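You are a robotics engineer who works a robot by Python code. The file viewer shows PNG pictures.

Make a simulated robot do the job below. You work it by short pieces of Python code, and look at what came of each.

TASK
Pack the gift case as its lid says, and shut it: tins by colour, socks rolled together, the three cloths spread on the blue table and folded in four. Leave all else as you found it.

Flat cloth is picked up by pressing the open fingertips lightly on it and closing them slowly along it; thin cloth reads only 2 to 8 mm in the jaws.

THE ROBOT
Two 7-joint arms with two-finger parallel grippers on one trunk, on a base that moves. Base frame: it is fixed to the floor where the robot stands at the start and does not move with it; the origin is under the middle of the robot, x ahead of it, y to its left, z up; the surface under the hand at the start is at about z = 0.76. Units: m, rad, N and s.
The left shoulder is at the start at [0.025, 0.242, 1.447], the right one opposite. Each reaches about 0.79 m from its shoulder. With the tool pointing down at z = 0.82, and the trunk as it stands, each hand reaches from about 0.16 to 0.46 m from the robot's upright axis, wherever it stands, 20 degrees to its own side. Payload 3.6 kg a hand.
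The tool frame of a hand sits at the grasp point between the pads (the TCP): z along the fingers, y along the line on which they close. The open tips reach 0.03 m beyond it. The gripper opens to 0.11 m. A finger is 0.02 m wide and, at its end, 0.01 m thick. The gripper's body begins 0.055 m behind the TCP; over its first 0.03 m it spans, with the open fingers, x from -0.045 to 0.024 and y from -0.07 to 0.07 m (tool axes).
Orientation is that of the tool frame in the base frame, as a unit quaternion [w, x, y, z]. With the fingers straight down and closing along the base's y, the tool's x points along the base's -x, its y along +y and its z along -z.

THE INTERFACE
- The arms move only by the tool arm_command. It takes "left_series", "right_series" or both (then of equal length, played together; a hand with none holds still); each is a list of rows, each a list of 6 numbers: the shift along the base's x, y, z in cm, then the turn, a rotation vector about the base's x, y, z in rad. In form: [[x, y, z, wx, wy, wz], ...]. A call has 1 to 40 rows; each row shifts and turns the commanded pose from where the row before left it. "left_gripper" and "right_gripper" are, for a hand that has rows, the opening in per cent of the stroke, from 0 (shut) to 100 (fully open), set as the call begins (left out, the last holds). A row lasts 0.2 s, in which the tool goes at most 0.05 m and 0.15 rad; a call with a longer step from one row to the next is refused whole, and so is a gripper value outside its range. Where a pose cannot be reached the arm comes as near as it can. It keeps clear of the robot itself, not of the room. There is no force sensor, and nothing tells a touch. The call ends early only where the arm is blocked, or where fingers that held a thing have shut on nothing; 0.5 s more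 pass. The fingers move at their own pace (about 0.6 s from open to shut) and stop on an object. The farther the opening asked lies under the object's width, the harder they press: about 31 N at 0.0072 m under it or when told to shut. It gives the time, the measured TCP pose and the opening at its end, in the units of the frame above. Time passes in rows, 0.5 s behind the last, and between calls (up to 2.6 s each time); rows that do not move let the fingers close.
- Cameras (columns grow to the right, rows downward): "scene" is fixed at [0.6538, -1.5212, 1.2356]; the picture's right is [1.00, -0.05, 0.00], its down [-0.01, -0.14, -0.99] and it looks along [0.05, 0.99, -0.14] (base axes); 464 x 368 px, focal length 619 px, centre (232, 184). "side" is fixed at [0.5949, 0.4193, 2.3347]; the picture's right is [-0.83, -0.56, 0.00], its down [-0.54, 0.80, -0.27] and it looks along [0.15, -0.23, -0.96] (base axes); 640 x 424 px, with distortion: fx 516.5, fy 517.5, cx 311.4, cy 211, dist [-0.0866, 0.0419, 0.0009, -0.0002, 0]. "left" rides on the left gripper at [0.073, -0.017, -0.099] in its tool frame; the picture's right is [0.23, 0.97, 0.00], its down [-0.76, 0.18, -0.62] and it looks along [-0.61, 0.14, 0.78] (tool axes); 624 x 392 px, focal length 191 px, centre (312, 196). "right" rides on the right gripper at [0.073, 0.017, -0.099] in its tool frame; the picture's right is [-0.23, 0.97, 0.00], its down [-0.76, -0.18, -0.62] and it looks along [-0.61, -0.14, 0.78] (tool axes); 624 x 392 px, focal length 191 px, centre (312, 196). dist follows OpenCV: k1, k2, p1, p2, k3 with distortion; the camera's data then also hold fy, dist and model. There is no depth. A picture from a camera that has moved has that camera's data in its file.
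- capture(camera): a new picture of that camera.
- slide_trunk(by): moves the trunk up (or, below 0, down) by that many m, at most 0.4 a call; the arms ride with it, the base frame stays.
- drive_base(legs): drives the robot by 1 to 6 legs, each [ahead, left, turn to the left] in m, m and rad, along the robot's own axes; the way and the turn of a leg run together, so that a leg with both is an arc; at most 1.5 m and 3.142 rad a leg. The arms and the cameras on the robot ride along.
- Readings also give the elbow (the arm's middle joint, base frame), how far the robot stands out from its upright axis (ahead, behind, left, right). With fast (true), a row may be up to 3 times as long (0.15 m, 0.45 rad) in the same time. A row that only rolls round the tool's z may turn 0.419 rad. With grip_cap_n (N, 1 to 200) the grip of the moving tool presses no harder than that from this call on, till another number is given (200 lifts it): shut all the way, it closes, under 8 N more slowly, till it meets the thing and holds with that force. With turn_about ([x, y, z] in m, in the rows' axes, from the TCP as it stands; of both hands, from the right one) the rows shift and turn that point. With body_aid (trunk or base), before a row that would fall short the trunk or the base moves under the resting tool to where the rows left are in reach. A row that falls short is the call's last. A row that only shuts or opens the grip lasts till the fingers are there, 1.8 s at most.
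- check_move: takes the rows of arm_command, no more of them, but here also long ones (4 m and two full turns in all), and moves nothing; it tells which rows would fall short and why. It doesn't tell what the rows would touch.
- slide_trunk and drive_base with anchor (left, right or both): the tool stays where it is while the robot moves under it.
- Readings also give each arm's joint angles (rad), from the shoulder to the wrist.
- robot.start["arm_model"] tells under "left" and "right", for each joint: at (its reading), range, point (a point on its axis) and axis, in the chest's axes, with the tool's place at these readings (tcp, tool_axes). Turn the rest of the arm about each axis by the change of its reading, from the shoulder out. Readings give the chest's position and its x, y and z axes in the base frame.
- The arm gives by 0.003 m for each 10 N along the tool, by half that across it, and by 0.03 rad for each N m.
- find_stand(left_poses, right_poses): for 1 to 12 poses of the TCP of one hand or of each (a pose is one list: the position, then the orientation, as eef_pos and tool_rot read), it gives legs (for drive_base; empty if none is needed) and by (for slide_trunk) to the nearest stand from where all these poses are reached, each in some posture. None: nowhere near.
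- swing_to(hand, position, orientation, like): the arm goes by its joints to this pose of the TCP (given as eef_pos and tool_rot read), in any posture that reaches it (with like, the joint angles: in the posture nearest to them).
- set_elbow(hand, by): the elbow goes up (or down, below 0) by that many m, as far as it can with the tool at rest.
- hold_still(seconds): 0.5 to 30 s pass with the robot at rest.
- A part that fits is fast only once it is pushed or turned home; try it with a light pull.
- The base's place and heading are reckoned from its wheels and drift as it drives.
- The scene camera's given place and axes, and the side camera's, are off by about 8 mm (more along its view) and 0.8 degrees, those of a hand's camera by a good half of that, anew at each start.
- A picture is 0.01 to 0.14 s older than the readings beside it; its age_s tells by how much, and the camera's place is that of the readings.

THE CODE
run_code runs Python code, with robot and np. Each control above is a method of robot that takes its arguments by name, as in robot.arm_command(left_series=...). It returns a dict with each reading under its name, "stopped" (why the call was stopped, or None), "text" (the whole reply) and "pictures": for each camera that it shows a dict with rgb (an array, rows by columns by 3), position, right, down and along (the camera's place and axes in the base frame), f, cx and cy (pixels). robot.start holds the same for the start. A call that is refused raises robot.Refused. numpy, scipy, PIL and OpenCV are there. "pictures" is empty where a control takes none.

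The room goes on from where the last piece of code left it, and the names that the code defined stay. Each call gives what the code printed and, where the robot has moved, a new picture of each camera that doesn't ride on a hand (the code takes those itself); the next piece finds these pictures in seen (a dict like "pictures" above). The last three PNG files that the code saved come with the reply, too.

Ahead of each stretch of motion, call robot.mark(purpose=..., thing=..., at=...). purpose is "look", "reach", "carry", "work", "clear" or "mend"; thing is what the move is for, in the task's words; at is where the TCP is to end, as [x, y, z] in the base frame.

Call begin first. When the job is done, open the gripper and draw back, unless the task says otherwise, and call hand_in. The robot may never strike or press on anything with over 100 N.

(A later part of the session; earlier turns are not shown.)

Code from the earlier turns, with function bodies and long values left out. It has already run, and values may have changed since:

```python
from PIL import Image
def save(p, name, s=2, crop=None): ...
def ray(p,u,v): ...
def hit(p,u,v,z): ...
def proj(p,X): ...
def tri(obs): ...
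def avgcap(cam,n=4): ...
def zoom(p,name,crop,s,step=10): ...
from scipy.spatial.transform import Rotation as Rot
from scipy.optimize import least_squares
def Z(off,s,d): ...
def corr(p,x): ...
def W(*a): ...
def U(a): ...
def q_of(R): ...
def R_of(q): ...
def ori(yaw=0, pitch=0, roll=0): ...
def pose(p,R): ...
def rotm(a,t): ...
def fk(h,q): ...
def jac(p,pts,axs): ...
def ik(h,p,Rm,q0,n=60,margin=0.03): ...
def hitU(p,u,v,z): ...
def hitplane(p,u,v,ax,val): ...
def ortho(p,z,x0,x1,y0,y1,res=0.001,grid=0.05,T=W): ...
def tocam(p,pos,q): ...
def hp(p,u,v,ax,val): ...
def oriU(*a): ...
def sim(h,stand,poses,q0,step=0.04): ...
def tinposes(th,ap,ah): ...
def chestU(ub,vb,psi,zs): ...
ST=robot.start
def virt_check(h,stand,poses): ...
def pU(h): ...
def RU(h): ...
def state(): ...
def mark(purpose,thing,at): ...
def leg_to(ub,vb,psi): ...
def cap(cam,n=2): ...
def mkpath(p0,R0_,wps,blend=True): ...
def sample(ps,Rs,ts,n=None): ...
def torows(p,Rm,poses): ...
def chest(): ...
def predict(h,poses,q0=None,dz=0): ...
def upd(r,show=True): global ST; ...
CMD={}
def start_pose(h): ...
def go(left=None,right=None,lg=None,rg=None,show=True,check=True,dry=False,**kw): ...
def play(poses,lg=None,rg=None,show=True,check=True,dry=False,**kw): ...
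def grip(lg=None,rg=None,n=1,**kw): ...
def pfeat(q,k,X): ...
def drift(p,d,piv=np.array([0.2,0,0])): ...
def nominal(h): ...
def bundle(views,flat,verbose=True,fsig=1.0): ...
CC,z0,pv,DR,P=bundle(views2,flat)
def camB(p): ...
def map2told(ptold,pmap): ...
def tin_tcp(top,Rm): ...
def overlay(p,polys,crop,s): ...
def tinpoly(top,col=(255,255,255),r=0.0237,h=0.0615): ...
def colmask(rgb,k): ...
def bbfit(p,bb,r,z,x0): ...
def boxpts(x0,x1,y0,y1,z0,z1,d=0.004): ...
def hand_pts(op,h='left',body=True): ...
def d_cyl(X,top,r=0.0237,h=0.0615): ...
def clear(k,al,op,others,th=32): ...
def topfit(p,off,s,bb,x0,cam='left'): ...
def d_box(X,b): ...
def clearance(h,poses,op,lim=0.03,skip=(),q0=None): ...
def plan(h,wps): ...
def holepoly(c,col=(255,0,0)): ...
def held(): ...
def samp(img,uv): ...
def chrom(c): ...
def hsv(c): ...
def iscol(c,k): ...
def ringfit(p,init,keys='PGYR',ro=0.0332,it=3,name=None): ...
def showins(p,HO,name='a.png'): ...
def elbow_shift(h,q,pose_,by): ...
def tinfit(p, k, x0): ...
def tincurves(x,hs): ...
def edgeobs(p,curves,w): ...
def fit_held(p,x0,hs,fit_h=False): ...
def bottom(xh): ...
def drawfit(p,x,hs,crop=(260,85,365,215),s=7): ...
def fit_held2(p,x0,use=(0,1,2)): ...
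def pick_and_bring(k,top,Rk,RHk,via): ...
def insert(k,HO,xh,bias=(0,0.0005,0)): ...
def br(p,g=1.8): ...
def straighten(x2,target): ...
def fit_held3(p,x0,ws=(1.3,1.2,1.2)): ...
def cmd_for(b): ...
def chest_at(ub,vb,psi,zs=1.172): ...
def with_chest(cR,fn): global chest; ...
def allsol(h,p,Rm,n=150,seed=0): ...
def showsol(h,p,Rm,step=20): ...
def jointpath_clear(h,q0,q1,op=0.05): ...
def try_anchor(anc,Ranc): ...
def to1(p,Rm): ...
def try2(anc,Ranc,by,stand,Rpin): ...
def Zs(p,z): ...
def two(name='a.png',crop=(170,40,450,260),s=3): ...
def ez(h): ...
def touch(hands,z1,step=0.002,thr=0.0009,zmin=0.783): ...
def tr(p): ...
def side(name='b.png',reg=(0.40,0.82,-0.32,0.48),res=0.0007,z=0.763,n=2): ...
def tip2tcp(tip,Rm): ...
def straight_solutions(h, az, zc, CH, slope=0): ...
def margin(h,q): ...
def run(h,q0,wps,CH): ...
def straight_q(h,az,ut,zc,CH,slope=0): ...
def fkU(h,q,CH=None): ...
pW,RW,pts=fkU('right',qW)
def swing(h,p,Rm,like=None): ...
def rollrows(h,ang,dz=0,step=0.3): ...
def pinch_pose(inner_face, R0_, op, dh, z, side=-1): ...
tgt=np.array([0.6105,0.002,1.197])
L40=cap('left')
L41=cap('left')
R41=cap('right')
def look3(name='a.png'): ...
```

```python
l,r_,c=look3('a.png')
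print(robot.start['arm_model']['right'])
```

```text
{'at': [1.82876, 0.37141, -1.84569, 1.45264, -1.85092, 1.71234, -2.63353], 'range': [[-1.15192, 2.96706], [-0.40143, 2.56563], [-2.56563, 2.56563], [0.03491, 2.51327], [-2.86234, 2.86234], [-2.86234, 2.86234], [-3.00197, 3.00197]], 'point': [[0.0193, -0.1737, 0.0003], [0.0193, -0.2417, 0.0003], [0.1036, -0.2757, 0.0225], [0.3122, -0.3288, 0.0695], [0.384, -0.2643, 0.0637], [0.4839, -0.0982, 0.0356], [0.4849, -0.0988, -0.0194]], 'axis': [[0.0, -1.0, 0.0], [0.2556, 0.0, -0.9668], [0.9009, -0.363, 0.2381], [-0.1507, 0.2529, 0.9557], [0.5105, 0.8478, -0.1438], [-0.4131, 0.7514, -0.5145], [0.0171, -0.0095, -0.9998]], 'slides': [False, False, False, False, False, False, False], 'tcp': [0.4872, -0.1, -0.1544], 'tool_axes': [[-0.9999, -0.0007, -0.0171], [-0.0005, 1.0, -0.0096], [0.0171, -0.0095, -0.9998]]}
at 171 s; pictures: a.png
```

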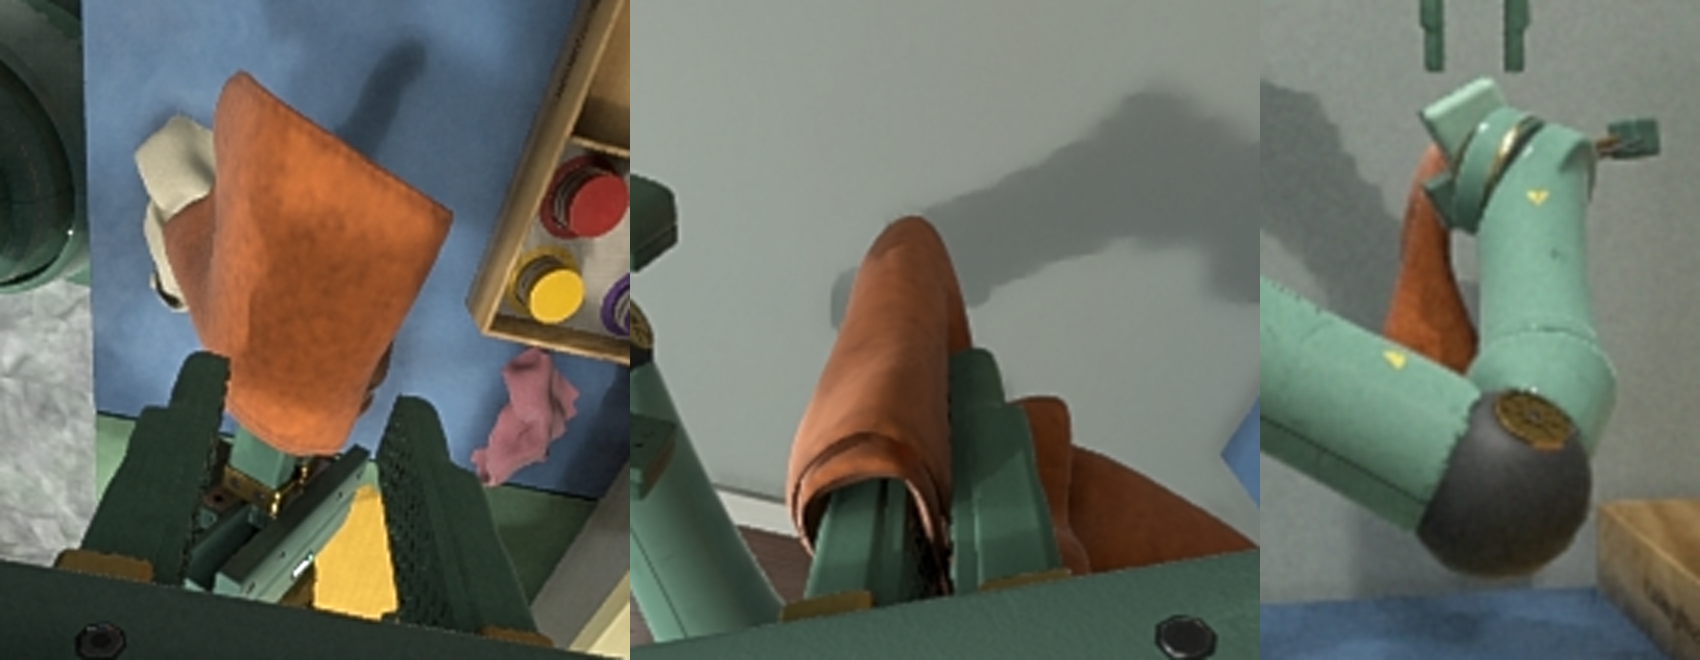

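```python
c_,Rc=chest(); p0,R0_=start_pose('right')
def strt(p,d):
    def res(x):
        pp,Rm,_,_=fk('right',np.r_[x,0,0,0]); return np.r_[(Rc@Rm[:,2]-d)*0.3,Rc@pp+c_-p]
    return least_squares(res,[1.7,0.5,-1.6,2.0])
s=strt(p0,R0_[:,2]); print(s.x,s.fun.round(4))
pp,Rm,pts,_=fk('right',np.r_[s.x,0,0,0]); print((pts@Rc.T+c_).round(3))
print('roll now',Rot.from_matrix((Rc@Rm).T@R0_).as_rotvec())
print(ST['right_elbow'] if 'right_elbow' in ST else list(ST))
sc=corr(cap('scene',3),CC['scene']); zoom(sc,'a.png',(130,70,240,240),6)
for z in (1.15,1.05,1.0,0.95,0.9): print(z,proj(sc,W([0.59,0.0,z])))
```

```text
[ 1.6754  0.5054 -1.5667  2.0065] [-0.0001 -0.      0.      0.0001 -0.     -0.    ]
[[ 0.273 -0.304  1.169]
 [ 0.275 -0.372  1.169]
 [ 0.358 -0.415  1.164]
 [ 0.566 -0.488  1.152]
 [ 0.598 -0.397  1.15 ]
 [ 0.605 -0.201  1.15 ]
 [ 0.607 -0.146  1.15 ]]
roll now [-0.0001  0.0002 -0.5684]
[0.6239, -0.3261, 1.0209]
1.15 [[167.4858 112.4961]]
1.05 [[168.0537 150.3281]]
1.0 [[168.3334 168.962 ]]
0.95 [[168.6104 187.4114]]
0.9 [[168.8846 205.6792]]
at 171 s; pictures: a.png
```

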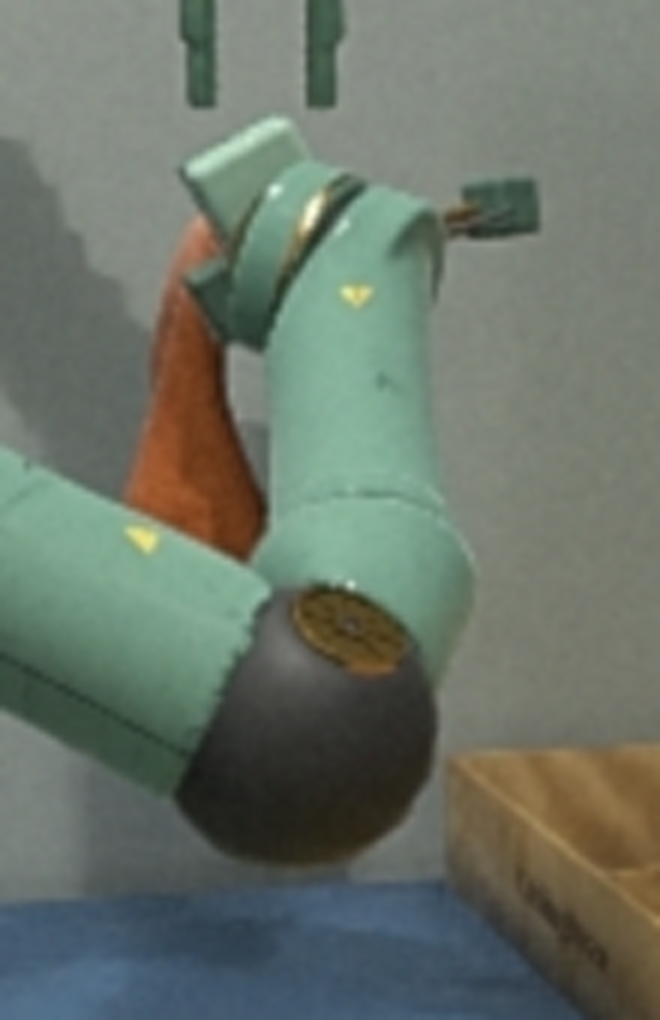

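```python
mark('work','socks',pU('right'))
r=upd(robot.set_elbow(hand='right',by=0.131)); 
l,r_,c=look3('a.png')
```

```text
t 172.4 base [ 0.1876 -0.1346] 2.0 chest [ 0.2478 -0.1315  1.1717] out [0.52, 0.31, 0.43, 0.42]
  left [0.6104 0.0022 1.2415] z [-0.  0. -1.] y [ 1.   -0.04 -0.  ] open 0.0405 elbow [0.47 0.24 1.36] q [ 2.46  0.51 -1.68  1.64 -1.71  2.22  1.88]
  right [ 0.6129 -0.0107  1.1494] z [ 0.04  1.   -0.  ] y [ 0.48 -0.02 -0.87] open 0.006 elbow [ 0.57 -0.49  1.15] q [ 1.66  0.5  -1.54  2.   -1.78  0.02  1.2 ]
at 174 s; pictures: scene, side, a.png
```

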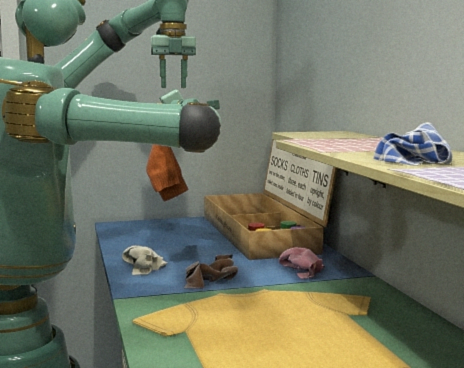

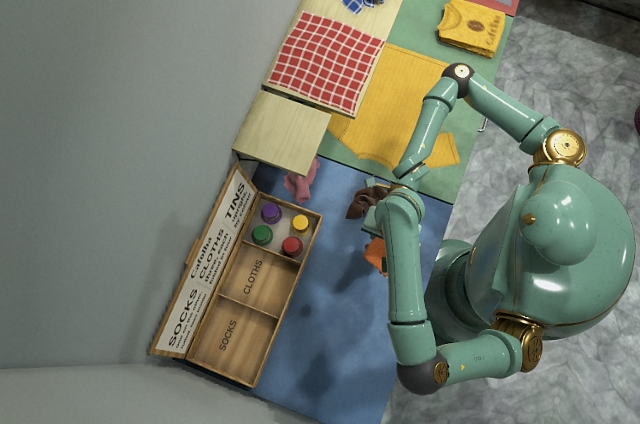

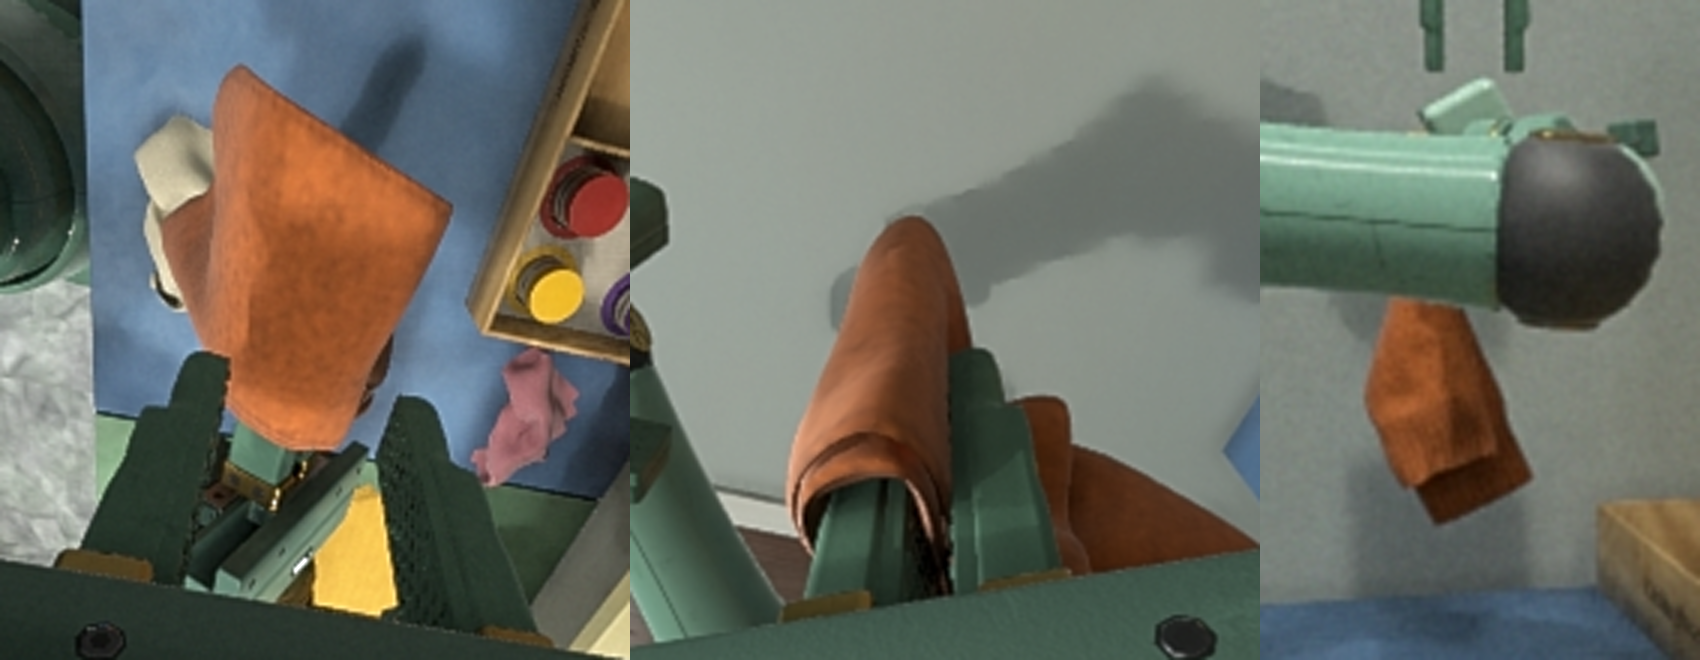

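```python
qs=s.x.copy(); pR,RR0=start_pose('right')
mark('work','socks',pR)
ang=3.0; tot=-0.5684+ang
swing('right',pR,RR0@rotm([0,0,1],ang),np.r_[qs,0.45,0,tot-0.45])
l,r_,c=look3('a.png')
```

```text
t 177.3 base [ 0.1876 -0.1346] 2.0 chest [ 0.2476 -0.1314  1.1715] out [0.48, 0.31, 0.43, 0.42]
  left [0.61   0.0023 1.2418] z [-0.  0. -1.] y [ 1.   -0.04 -0.  ] open 0.0405 elbow [0.47 0.24 1.36] q [ 2.46  0.51 -1.68  1.64 -1.71  2.22  1.88]
  right [ 0.6123 -0.0111  1.1489] z [ 0.03  1.   -0.01] y [-0.61  0.03  0.79] open 0.006 elbow [ 0.57 -0.49  1.15] q [ 1.68  0.51 -1.57  2.01 -0.21  0.    2.65]
swing err [ 0.6 -0.1 -1.3] [-0.006 -0.002  0.   ]
at 179 s; pictures: scene, side, a.png
```

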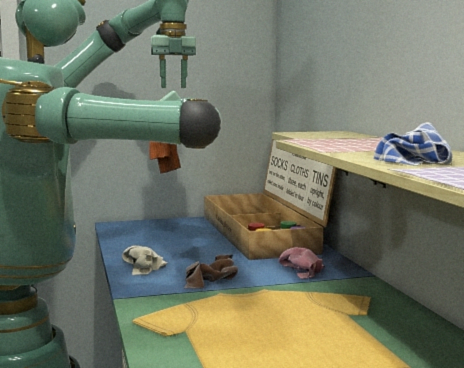

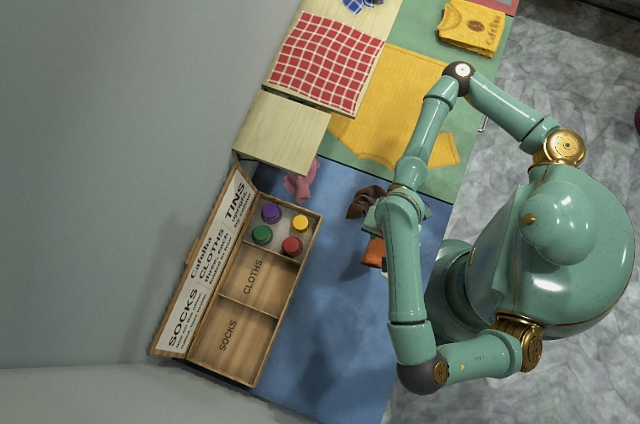

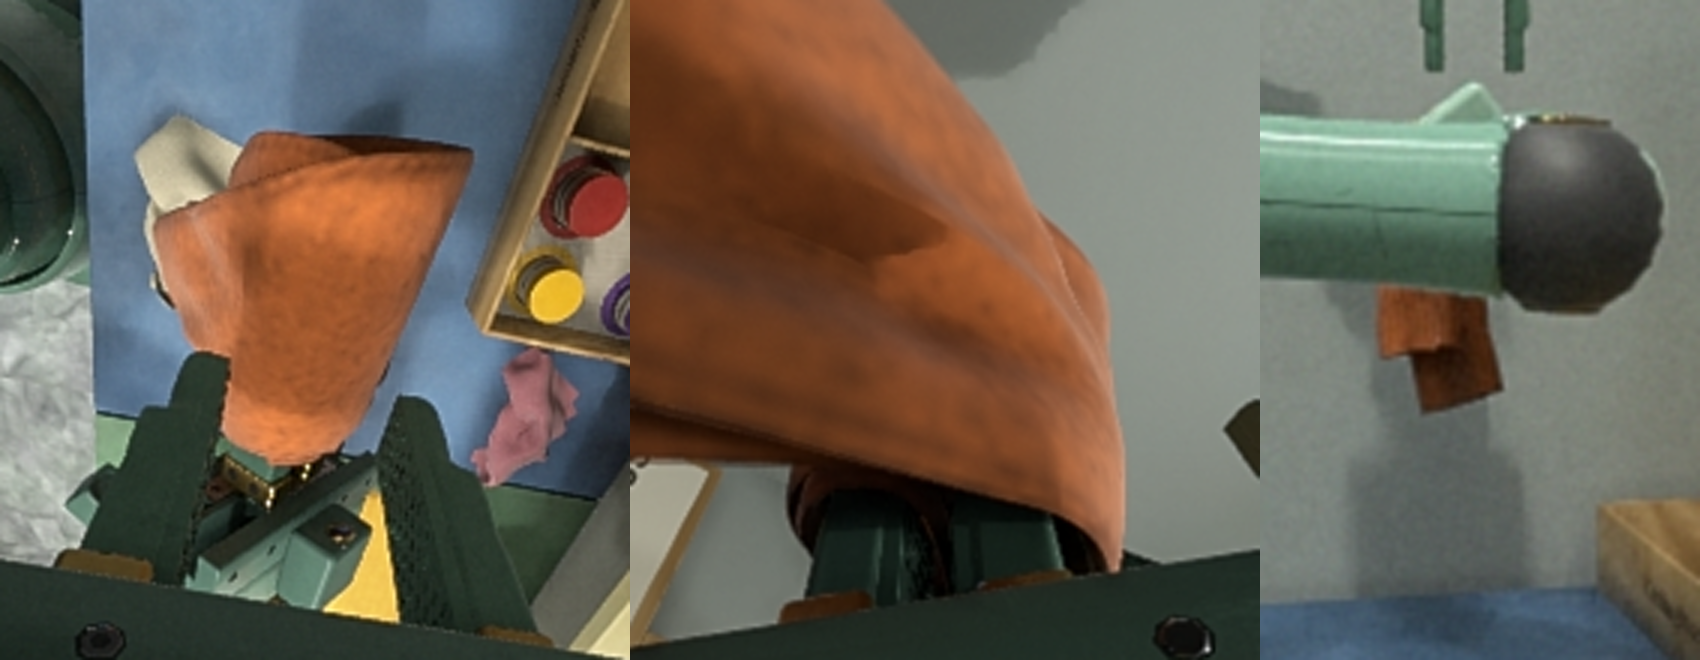

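```python
ang=6.25; tot=-0.5684+ang; print(tot)
swing('right',pR,RR0@rotm([0,0,1],ang),np.r_[qs,2.77,0,tot-2.77])
l,r_,c=look3('a.png'); sd=cap('side',2); zoom(sd,'b.png',(330,170,450,310),7)
```

```text
5.6815999999999995
Traceback (most recent call last):
  File "code93", line 2, in <module>
    swing('right',pR,RR0@rotm([0,0,1],ang),np.r_[qs,2.77,0,tot-2.77])
    ~~~~~^^^^^^^^^^^^^^^^^^^^^^^^^^^^^^^^^^^^^^^^^^^^^^^^^^^^^^^^^^^^
  File "code76", line 17, in swing
    r=upd(robot.swing_to(**a)); CMD[h]=None; print('swing err',((pU(h)-p)*1000).round(1),Rot.from_matrix(RU(h)@Rm.T).as_rotvec().round(3)); return r
          ~~~~~~~~~~~~~~^^^^^
Refused: it found no way there; nothing moved
at 179 s; pictures: scene, side
```

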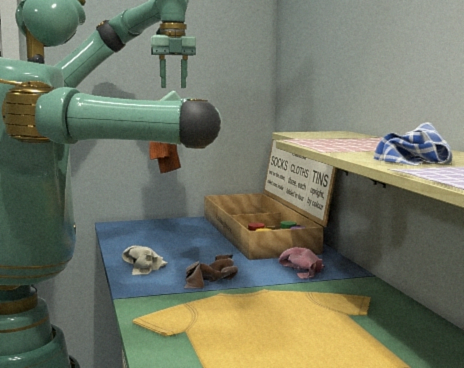

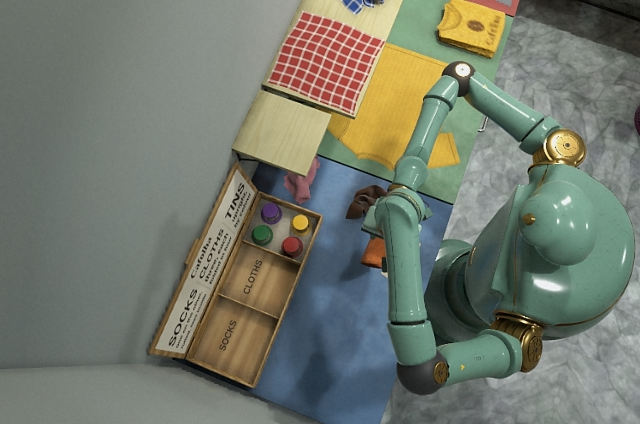

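```python
for ang in [2.4,2.8,3.0,3.2,3.4,3.6,3.9]:
    r=robot.check_move(right_series=torows(*start_pose('right'),rollrows('right',ang,step=0.25)))
    print(ang,r['text'][:260])
```

```text
2.4 every row is in reach
2.8 every row is in reach
3.0 every row is in reach
3.2 every row is in reach
3.4 every row is in reach
3.6 right hand would fall short: row 15 (row 15: joint 5, 7 at its end (1 is at the shoulder); short by 0.002 m and 0.14 rad; another posture of the arm reaches the last pose; with body_aid the robot looks for a place from which the rows are in reach)
3.9 right hand would fall short: row 15, 16 (row 15: joint 5, 7 at its end (1 is at the shoulder); short by 0.001 m and 0.209 rad; another posture of the arm reaches the last pose; with body_aid the robot looks for a place from which the rows are in reach)
at 179 s; pictures: scene, side
```

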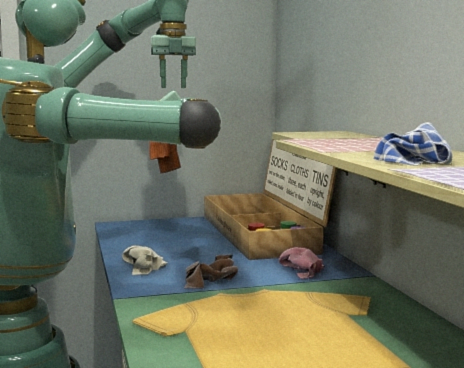

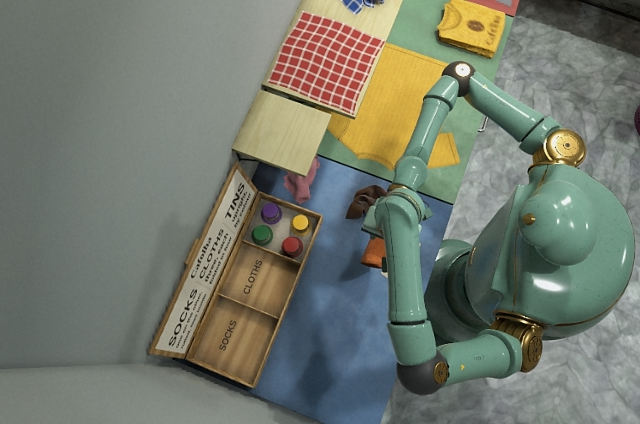

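```python
CMD['right']=(pR,RR0@rotm([0,0,1],3.0))
play({'right':rollrows('right',3.36,step=0.25)})
l,r_,c=look3('a.png'); sd=cap('side',2); zoom(sd,'b.png',(330,170,450,310),7)
```

```text
right err mm [ 0.2  0.4 -0.3] rot [ 0.006 -0.002 -0.003]
t 183.3 base [ 0.1876 -0.1346] 2.0 chest [ 0.2475 -0.1314  1.1716] out [0.51, 0.31, 0.43, 0.42]
  left [0.61   0.0023 1.2418] z [-0.  0. -1.] y [ 1.   -0.04 -0.  ] open 0.0405 elbow [0.47 0.24 1.36] q [ 2.46  0.51 -1.68  1.64 -1.71  2.22  1.88]
  right [ 0.6119 -0.0106  1.1499] z [0.04 1.   0.01] y [ 0.42 -0.01 -0.91] open 0.006 elbow [ 0.57 -0.49  1.15] q [ 1.67  0.5  -1.56  2.01  2.76  0.01  3.02]
at 186 s; pictures: scene, side, a.png, b.png
```

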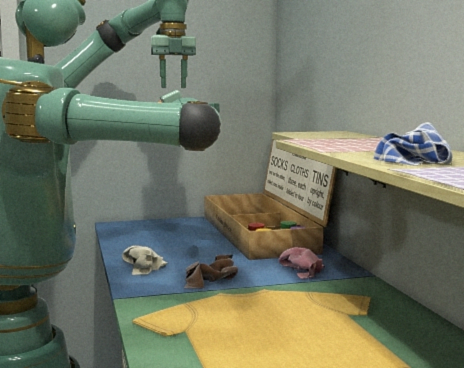

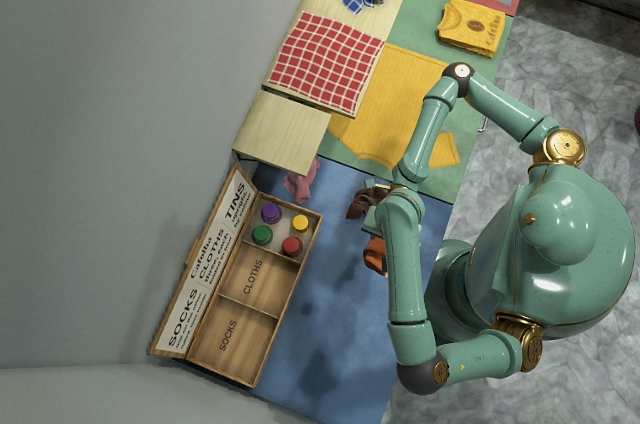

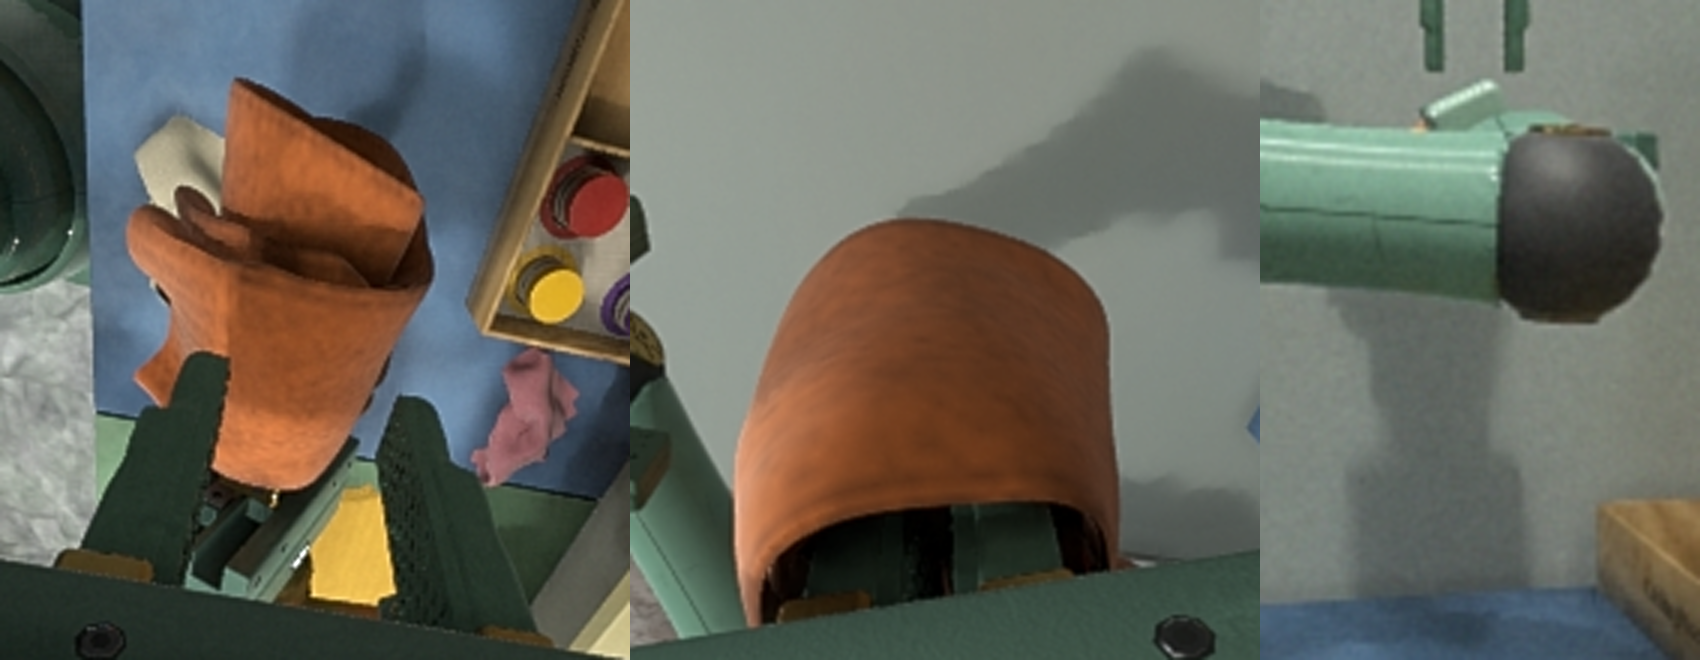

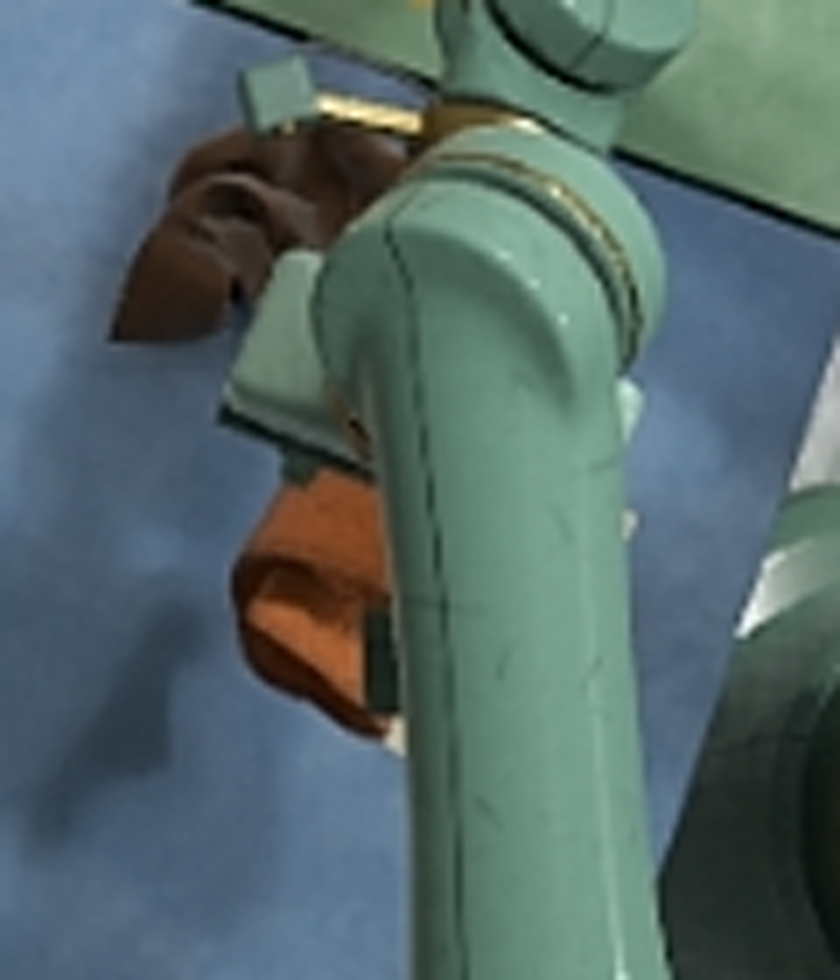

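```python
l=corr(cap('left',3),CC['left']); r_=corr(cap('right',3),CC['right']); sd=corr(cap('side',3),CC['side']); sc=corr(cap('scene',3),CC['scene'])
im=Image.fromarray(zoom(l,None,(240,40,380,230),7))
from PIL import ImageDraw
d=ImageDraw.Draw(im)
def dr(d,p,X,crop,s,col):
    q=(proj(p,np.array([W(x) for x in X]))+0.5-np.array(crop[:2]))*s
    d.line([tuple(a) for a in q],fill=col,width=1); return q
for v in np.arange(-0.06,0.061,0.02):
    q=dr(d,l,[[0.58,v,1.17],[0.645,v,1.17]],(240,40),7,(255,255,0)); d.text(tuple(q[0]),'%.2f'%v,fill=(255,255,255))
for u in (0.58,0.612,0.645): dr(d,l,[[u,-0.06,1.17],[u,0.06,1.17]],(240,40),7,(0,255,255))
im.save('a.png')
zoom(r_,'b.png',(150,20,480,330),4)
im=Image.fromarray(zoom(sd,None,(355,220,400,285),14)); d=ImageDraw.Draw(im)
for v in np.arange(-0.06,0.061,0.02):
    q=dr(d,sd,[[0.58,v,1.16],[0.66,v,1.16]],(355,220),14,(255,255,0)); d.text(tuple(q[1]),'%.2f'%v,fill=(255,255,255))
for u in (0.612,0.645): dr(d,sd,[[u,-0.06,1.16],[u,0.06,1.16]],(355,220),14,(0,255,255))
im.save('c.png')
```

```text
at 190 s; pictures: a.png, b.png, c.png
```

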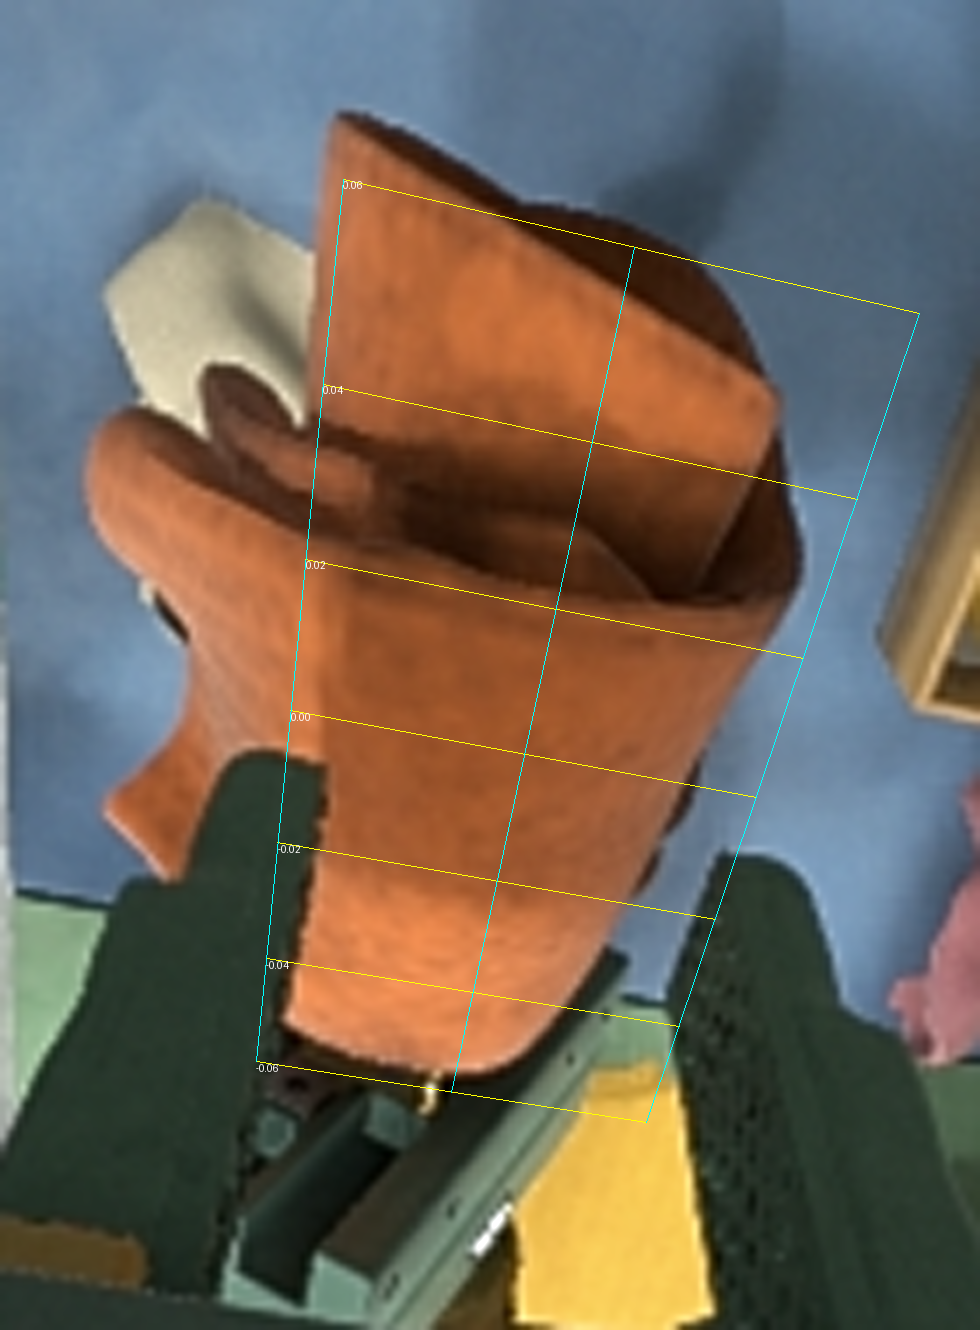

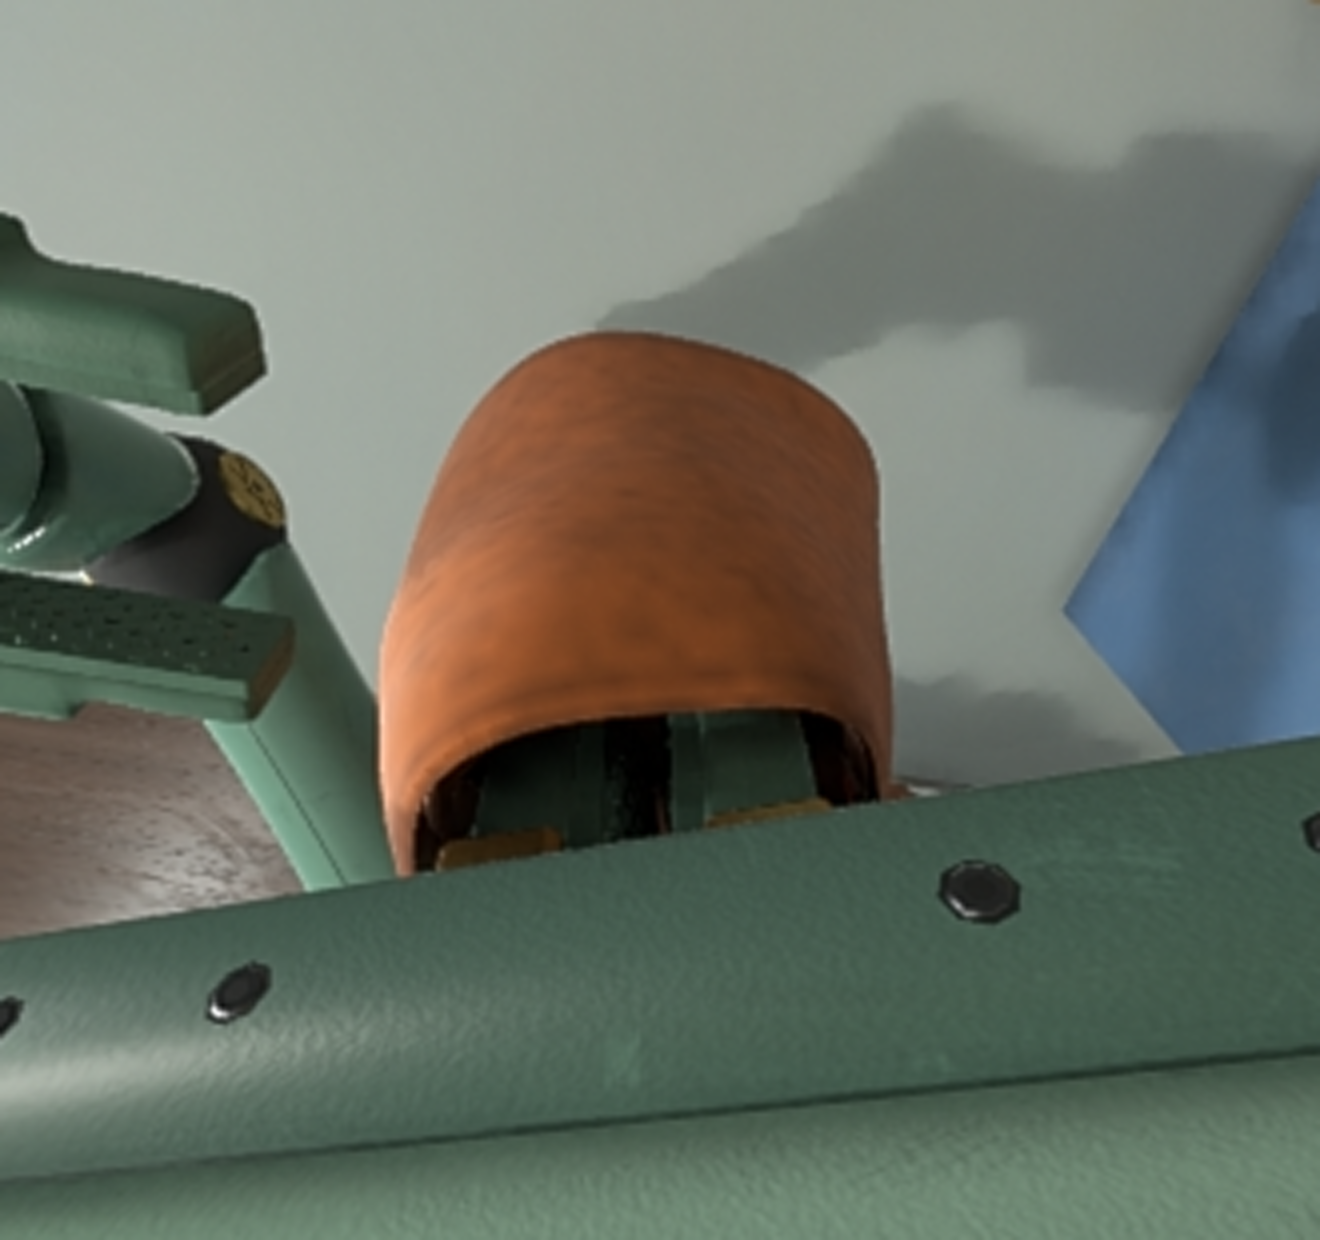

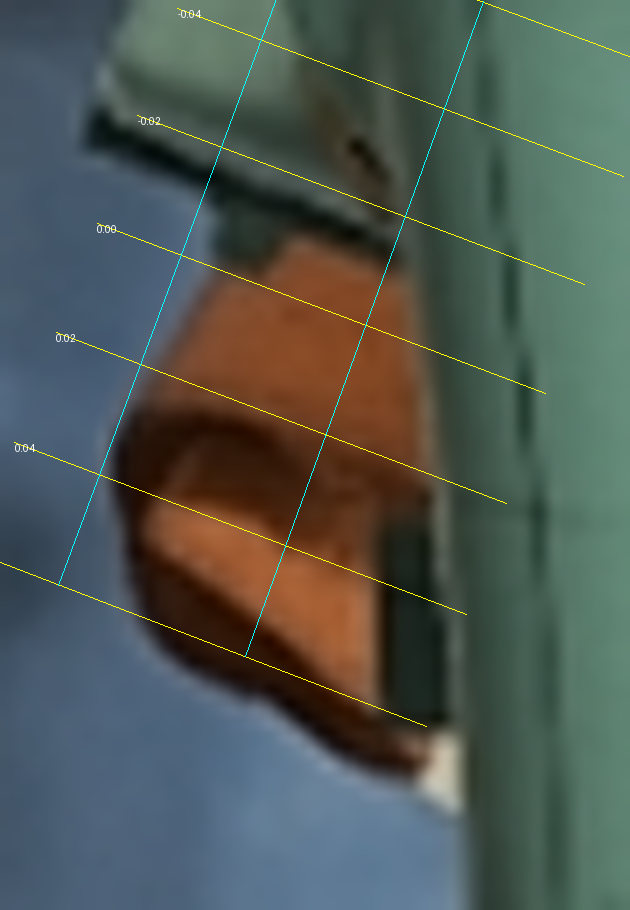

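```python
RL=start_pose('left')[1]
mark('reach','socks',[0.606,0.006,1.152])
go(left=[([0.606,0.004,1.232],None,0.003,4),([0.603,0.006,1.152],None,0.012)],lg=0.108,grip_cap_n=25)
l,r_,c=look3('a.png')
```

```text
left err mm [-0.3  0.7 -0.2] rot [0.002 0.001 0.001]
t 192.2 base [ 0.1876 -0.1346] 2.0 chest [ 0.2477 -0.1314  1.1715] out [0.51, 0.31, 0.45, 0.42]
  left [0.6027 0.0067 1.1518] z [-0.  0. -1.] y [ 1.   -0.03 -0.  ] open 0.1074 elbow [0.49 0.27 1.31] q [ 2.27  0.6  -1.65  1.89 -1.76  2.02  2.12]
  right [ 0.6121 -0.0104  1.1497] z [0.04 1.   0.01] y [ 0.42 -0.01 -0.91] open 0.006 elbow [ 0.57 -0.49  1.15] q [ 1.67  0.5  -1.56  2.01  2.76  0.01  3.02]
at 193 s; pictures: scene, side, a.png
```

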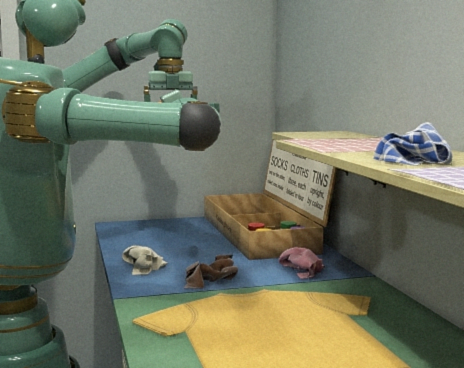

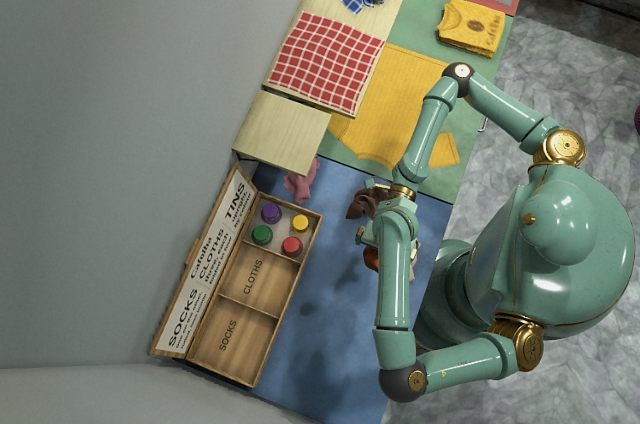

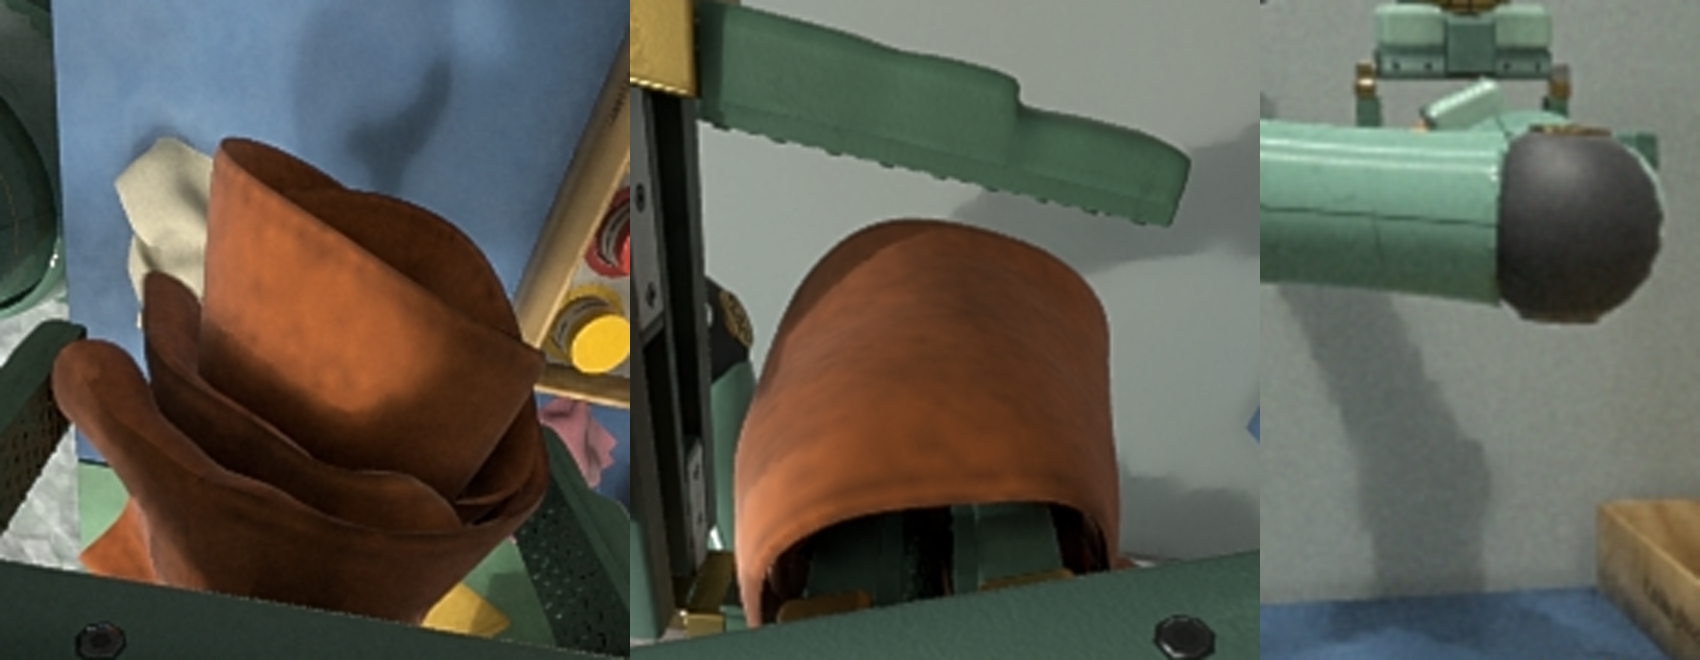

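```python
mark('work','socks',[0.6115,0.006,1.152])
go(left=[([0.611,0.006,1.152],None,0.002)],lg=0.058,grip_cap_n=12,show=False)
grip(lg=0.0,grip_cap_n=4,n=6)
l,r_,c=look3('a.png')
```

```text
left err mm [-1.9  0.3  0.2] rot [ 0.003  0.002 -0.006]
t 197.7 base [ 0.1876 -0.1346] 2.0 chest [ 0.2476 -0.1314  1.1715] out [0.52, 0.31, 0.45, 0.42]
  left [0.6091 0.0063 1.1522] z [-0.  0. -1.] y [ 1.   -0.04 -0.  ] open 0.048 elbow [0.49 0.27 1.31] q [ 2.27  0.59 -1.66  1.86 -1.76  2.03  2.09]
  right [ 0.6137 -0.0115  1.1495] z [0.04 1.   0.01] y [ 0.42 -0.01 -0.91] open 0.006 elbow [ 0.57 -0.49  1.15] q [ 1.66  0.51 -1.56  2.01  2.76  0.01  3.02]
at 200 s; pictures: scene, side, a.png
```

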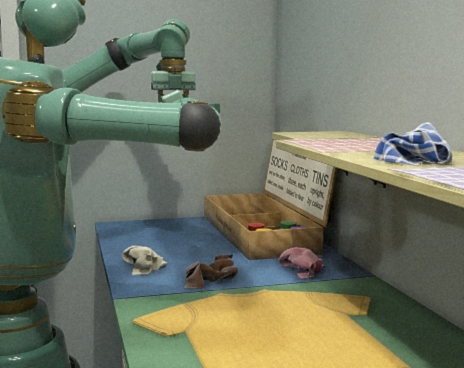

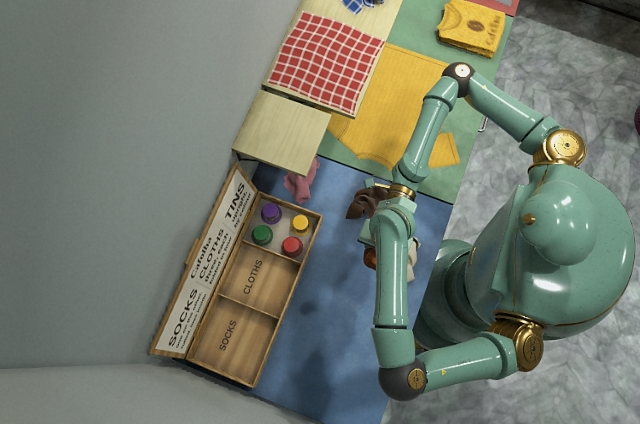

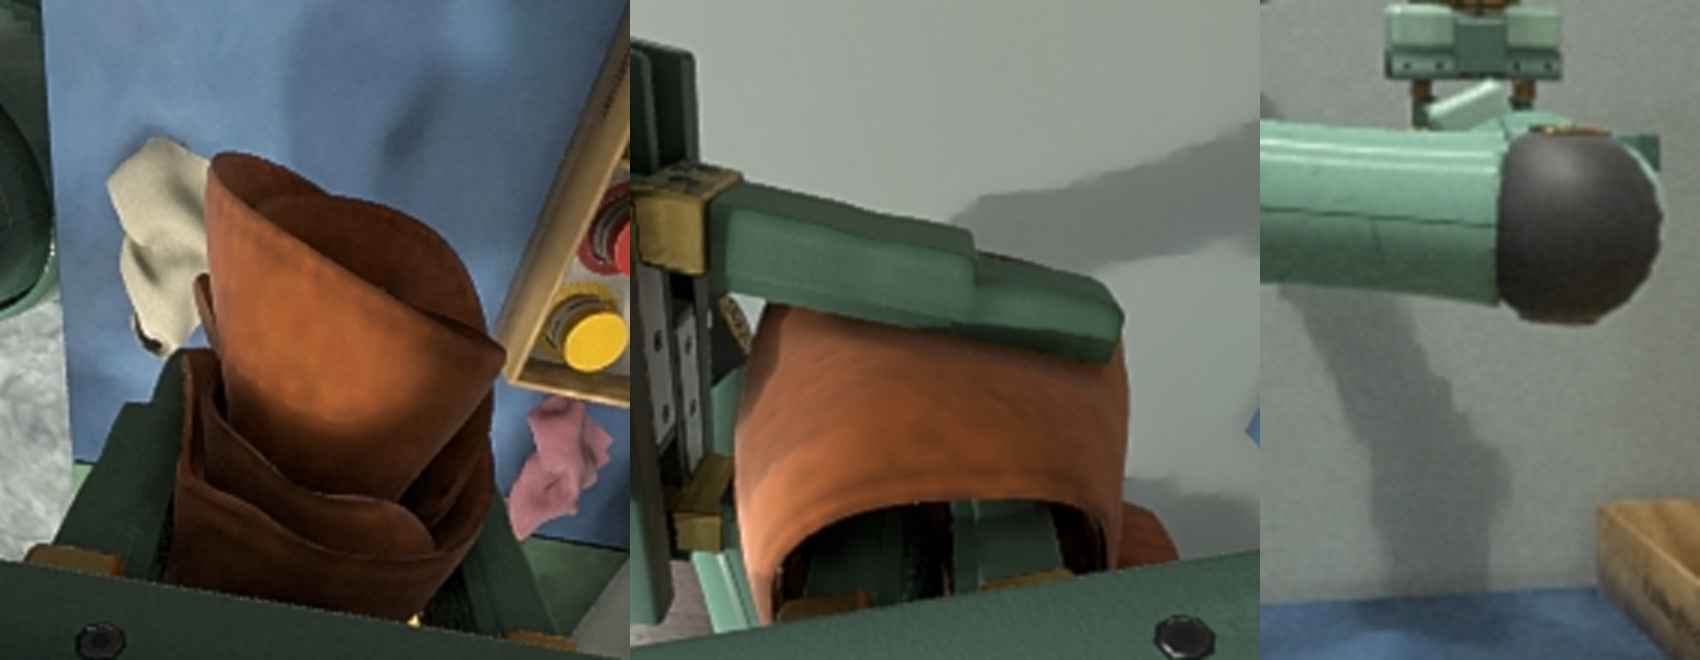

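```python
go(left=[([0.6055,0.006,1.152],None,0.002)],show=False)
pR,RRw=start_pose('right'); ax=RRw[:,2]
go(right=[(pR-0.014*ax,None,0.003)])
l,r_,c=look3('a.png')
```

```text
right err mm [-0.6  1.8 -1.2] rot [ 0.006 -0.    -0.002]
t 205.0 base [ 0.1876 -0.1346] 2.0 chest [ 0.2476 -0.1314  1.1715] out [0.51, 0.31, 0.45, 0.44]
  left [0.6049 0.0055 1.1523] z [ 0.  0. -1.] y [ 1.   -0.04  0.  ] open 0.0447 elbow [0.49 0.27 1.31] q [ 2.27  0.59 -1.65  1.88 -1.76  2.02  2.11]
  right [ 0.6106 -0.0232  1.149 ] z [0.04 1.   0.01] y [ 0.42 -0.01 -0.91] open 0.006 elbow [ 0.56 -0.5   1.15] q [ 1.66  0.55 -1.55  2.04  2.76 -0.01  3.02]
at 205 s; pictures: scene, side, a.png
```

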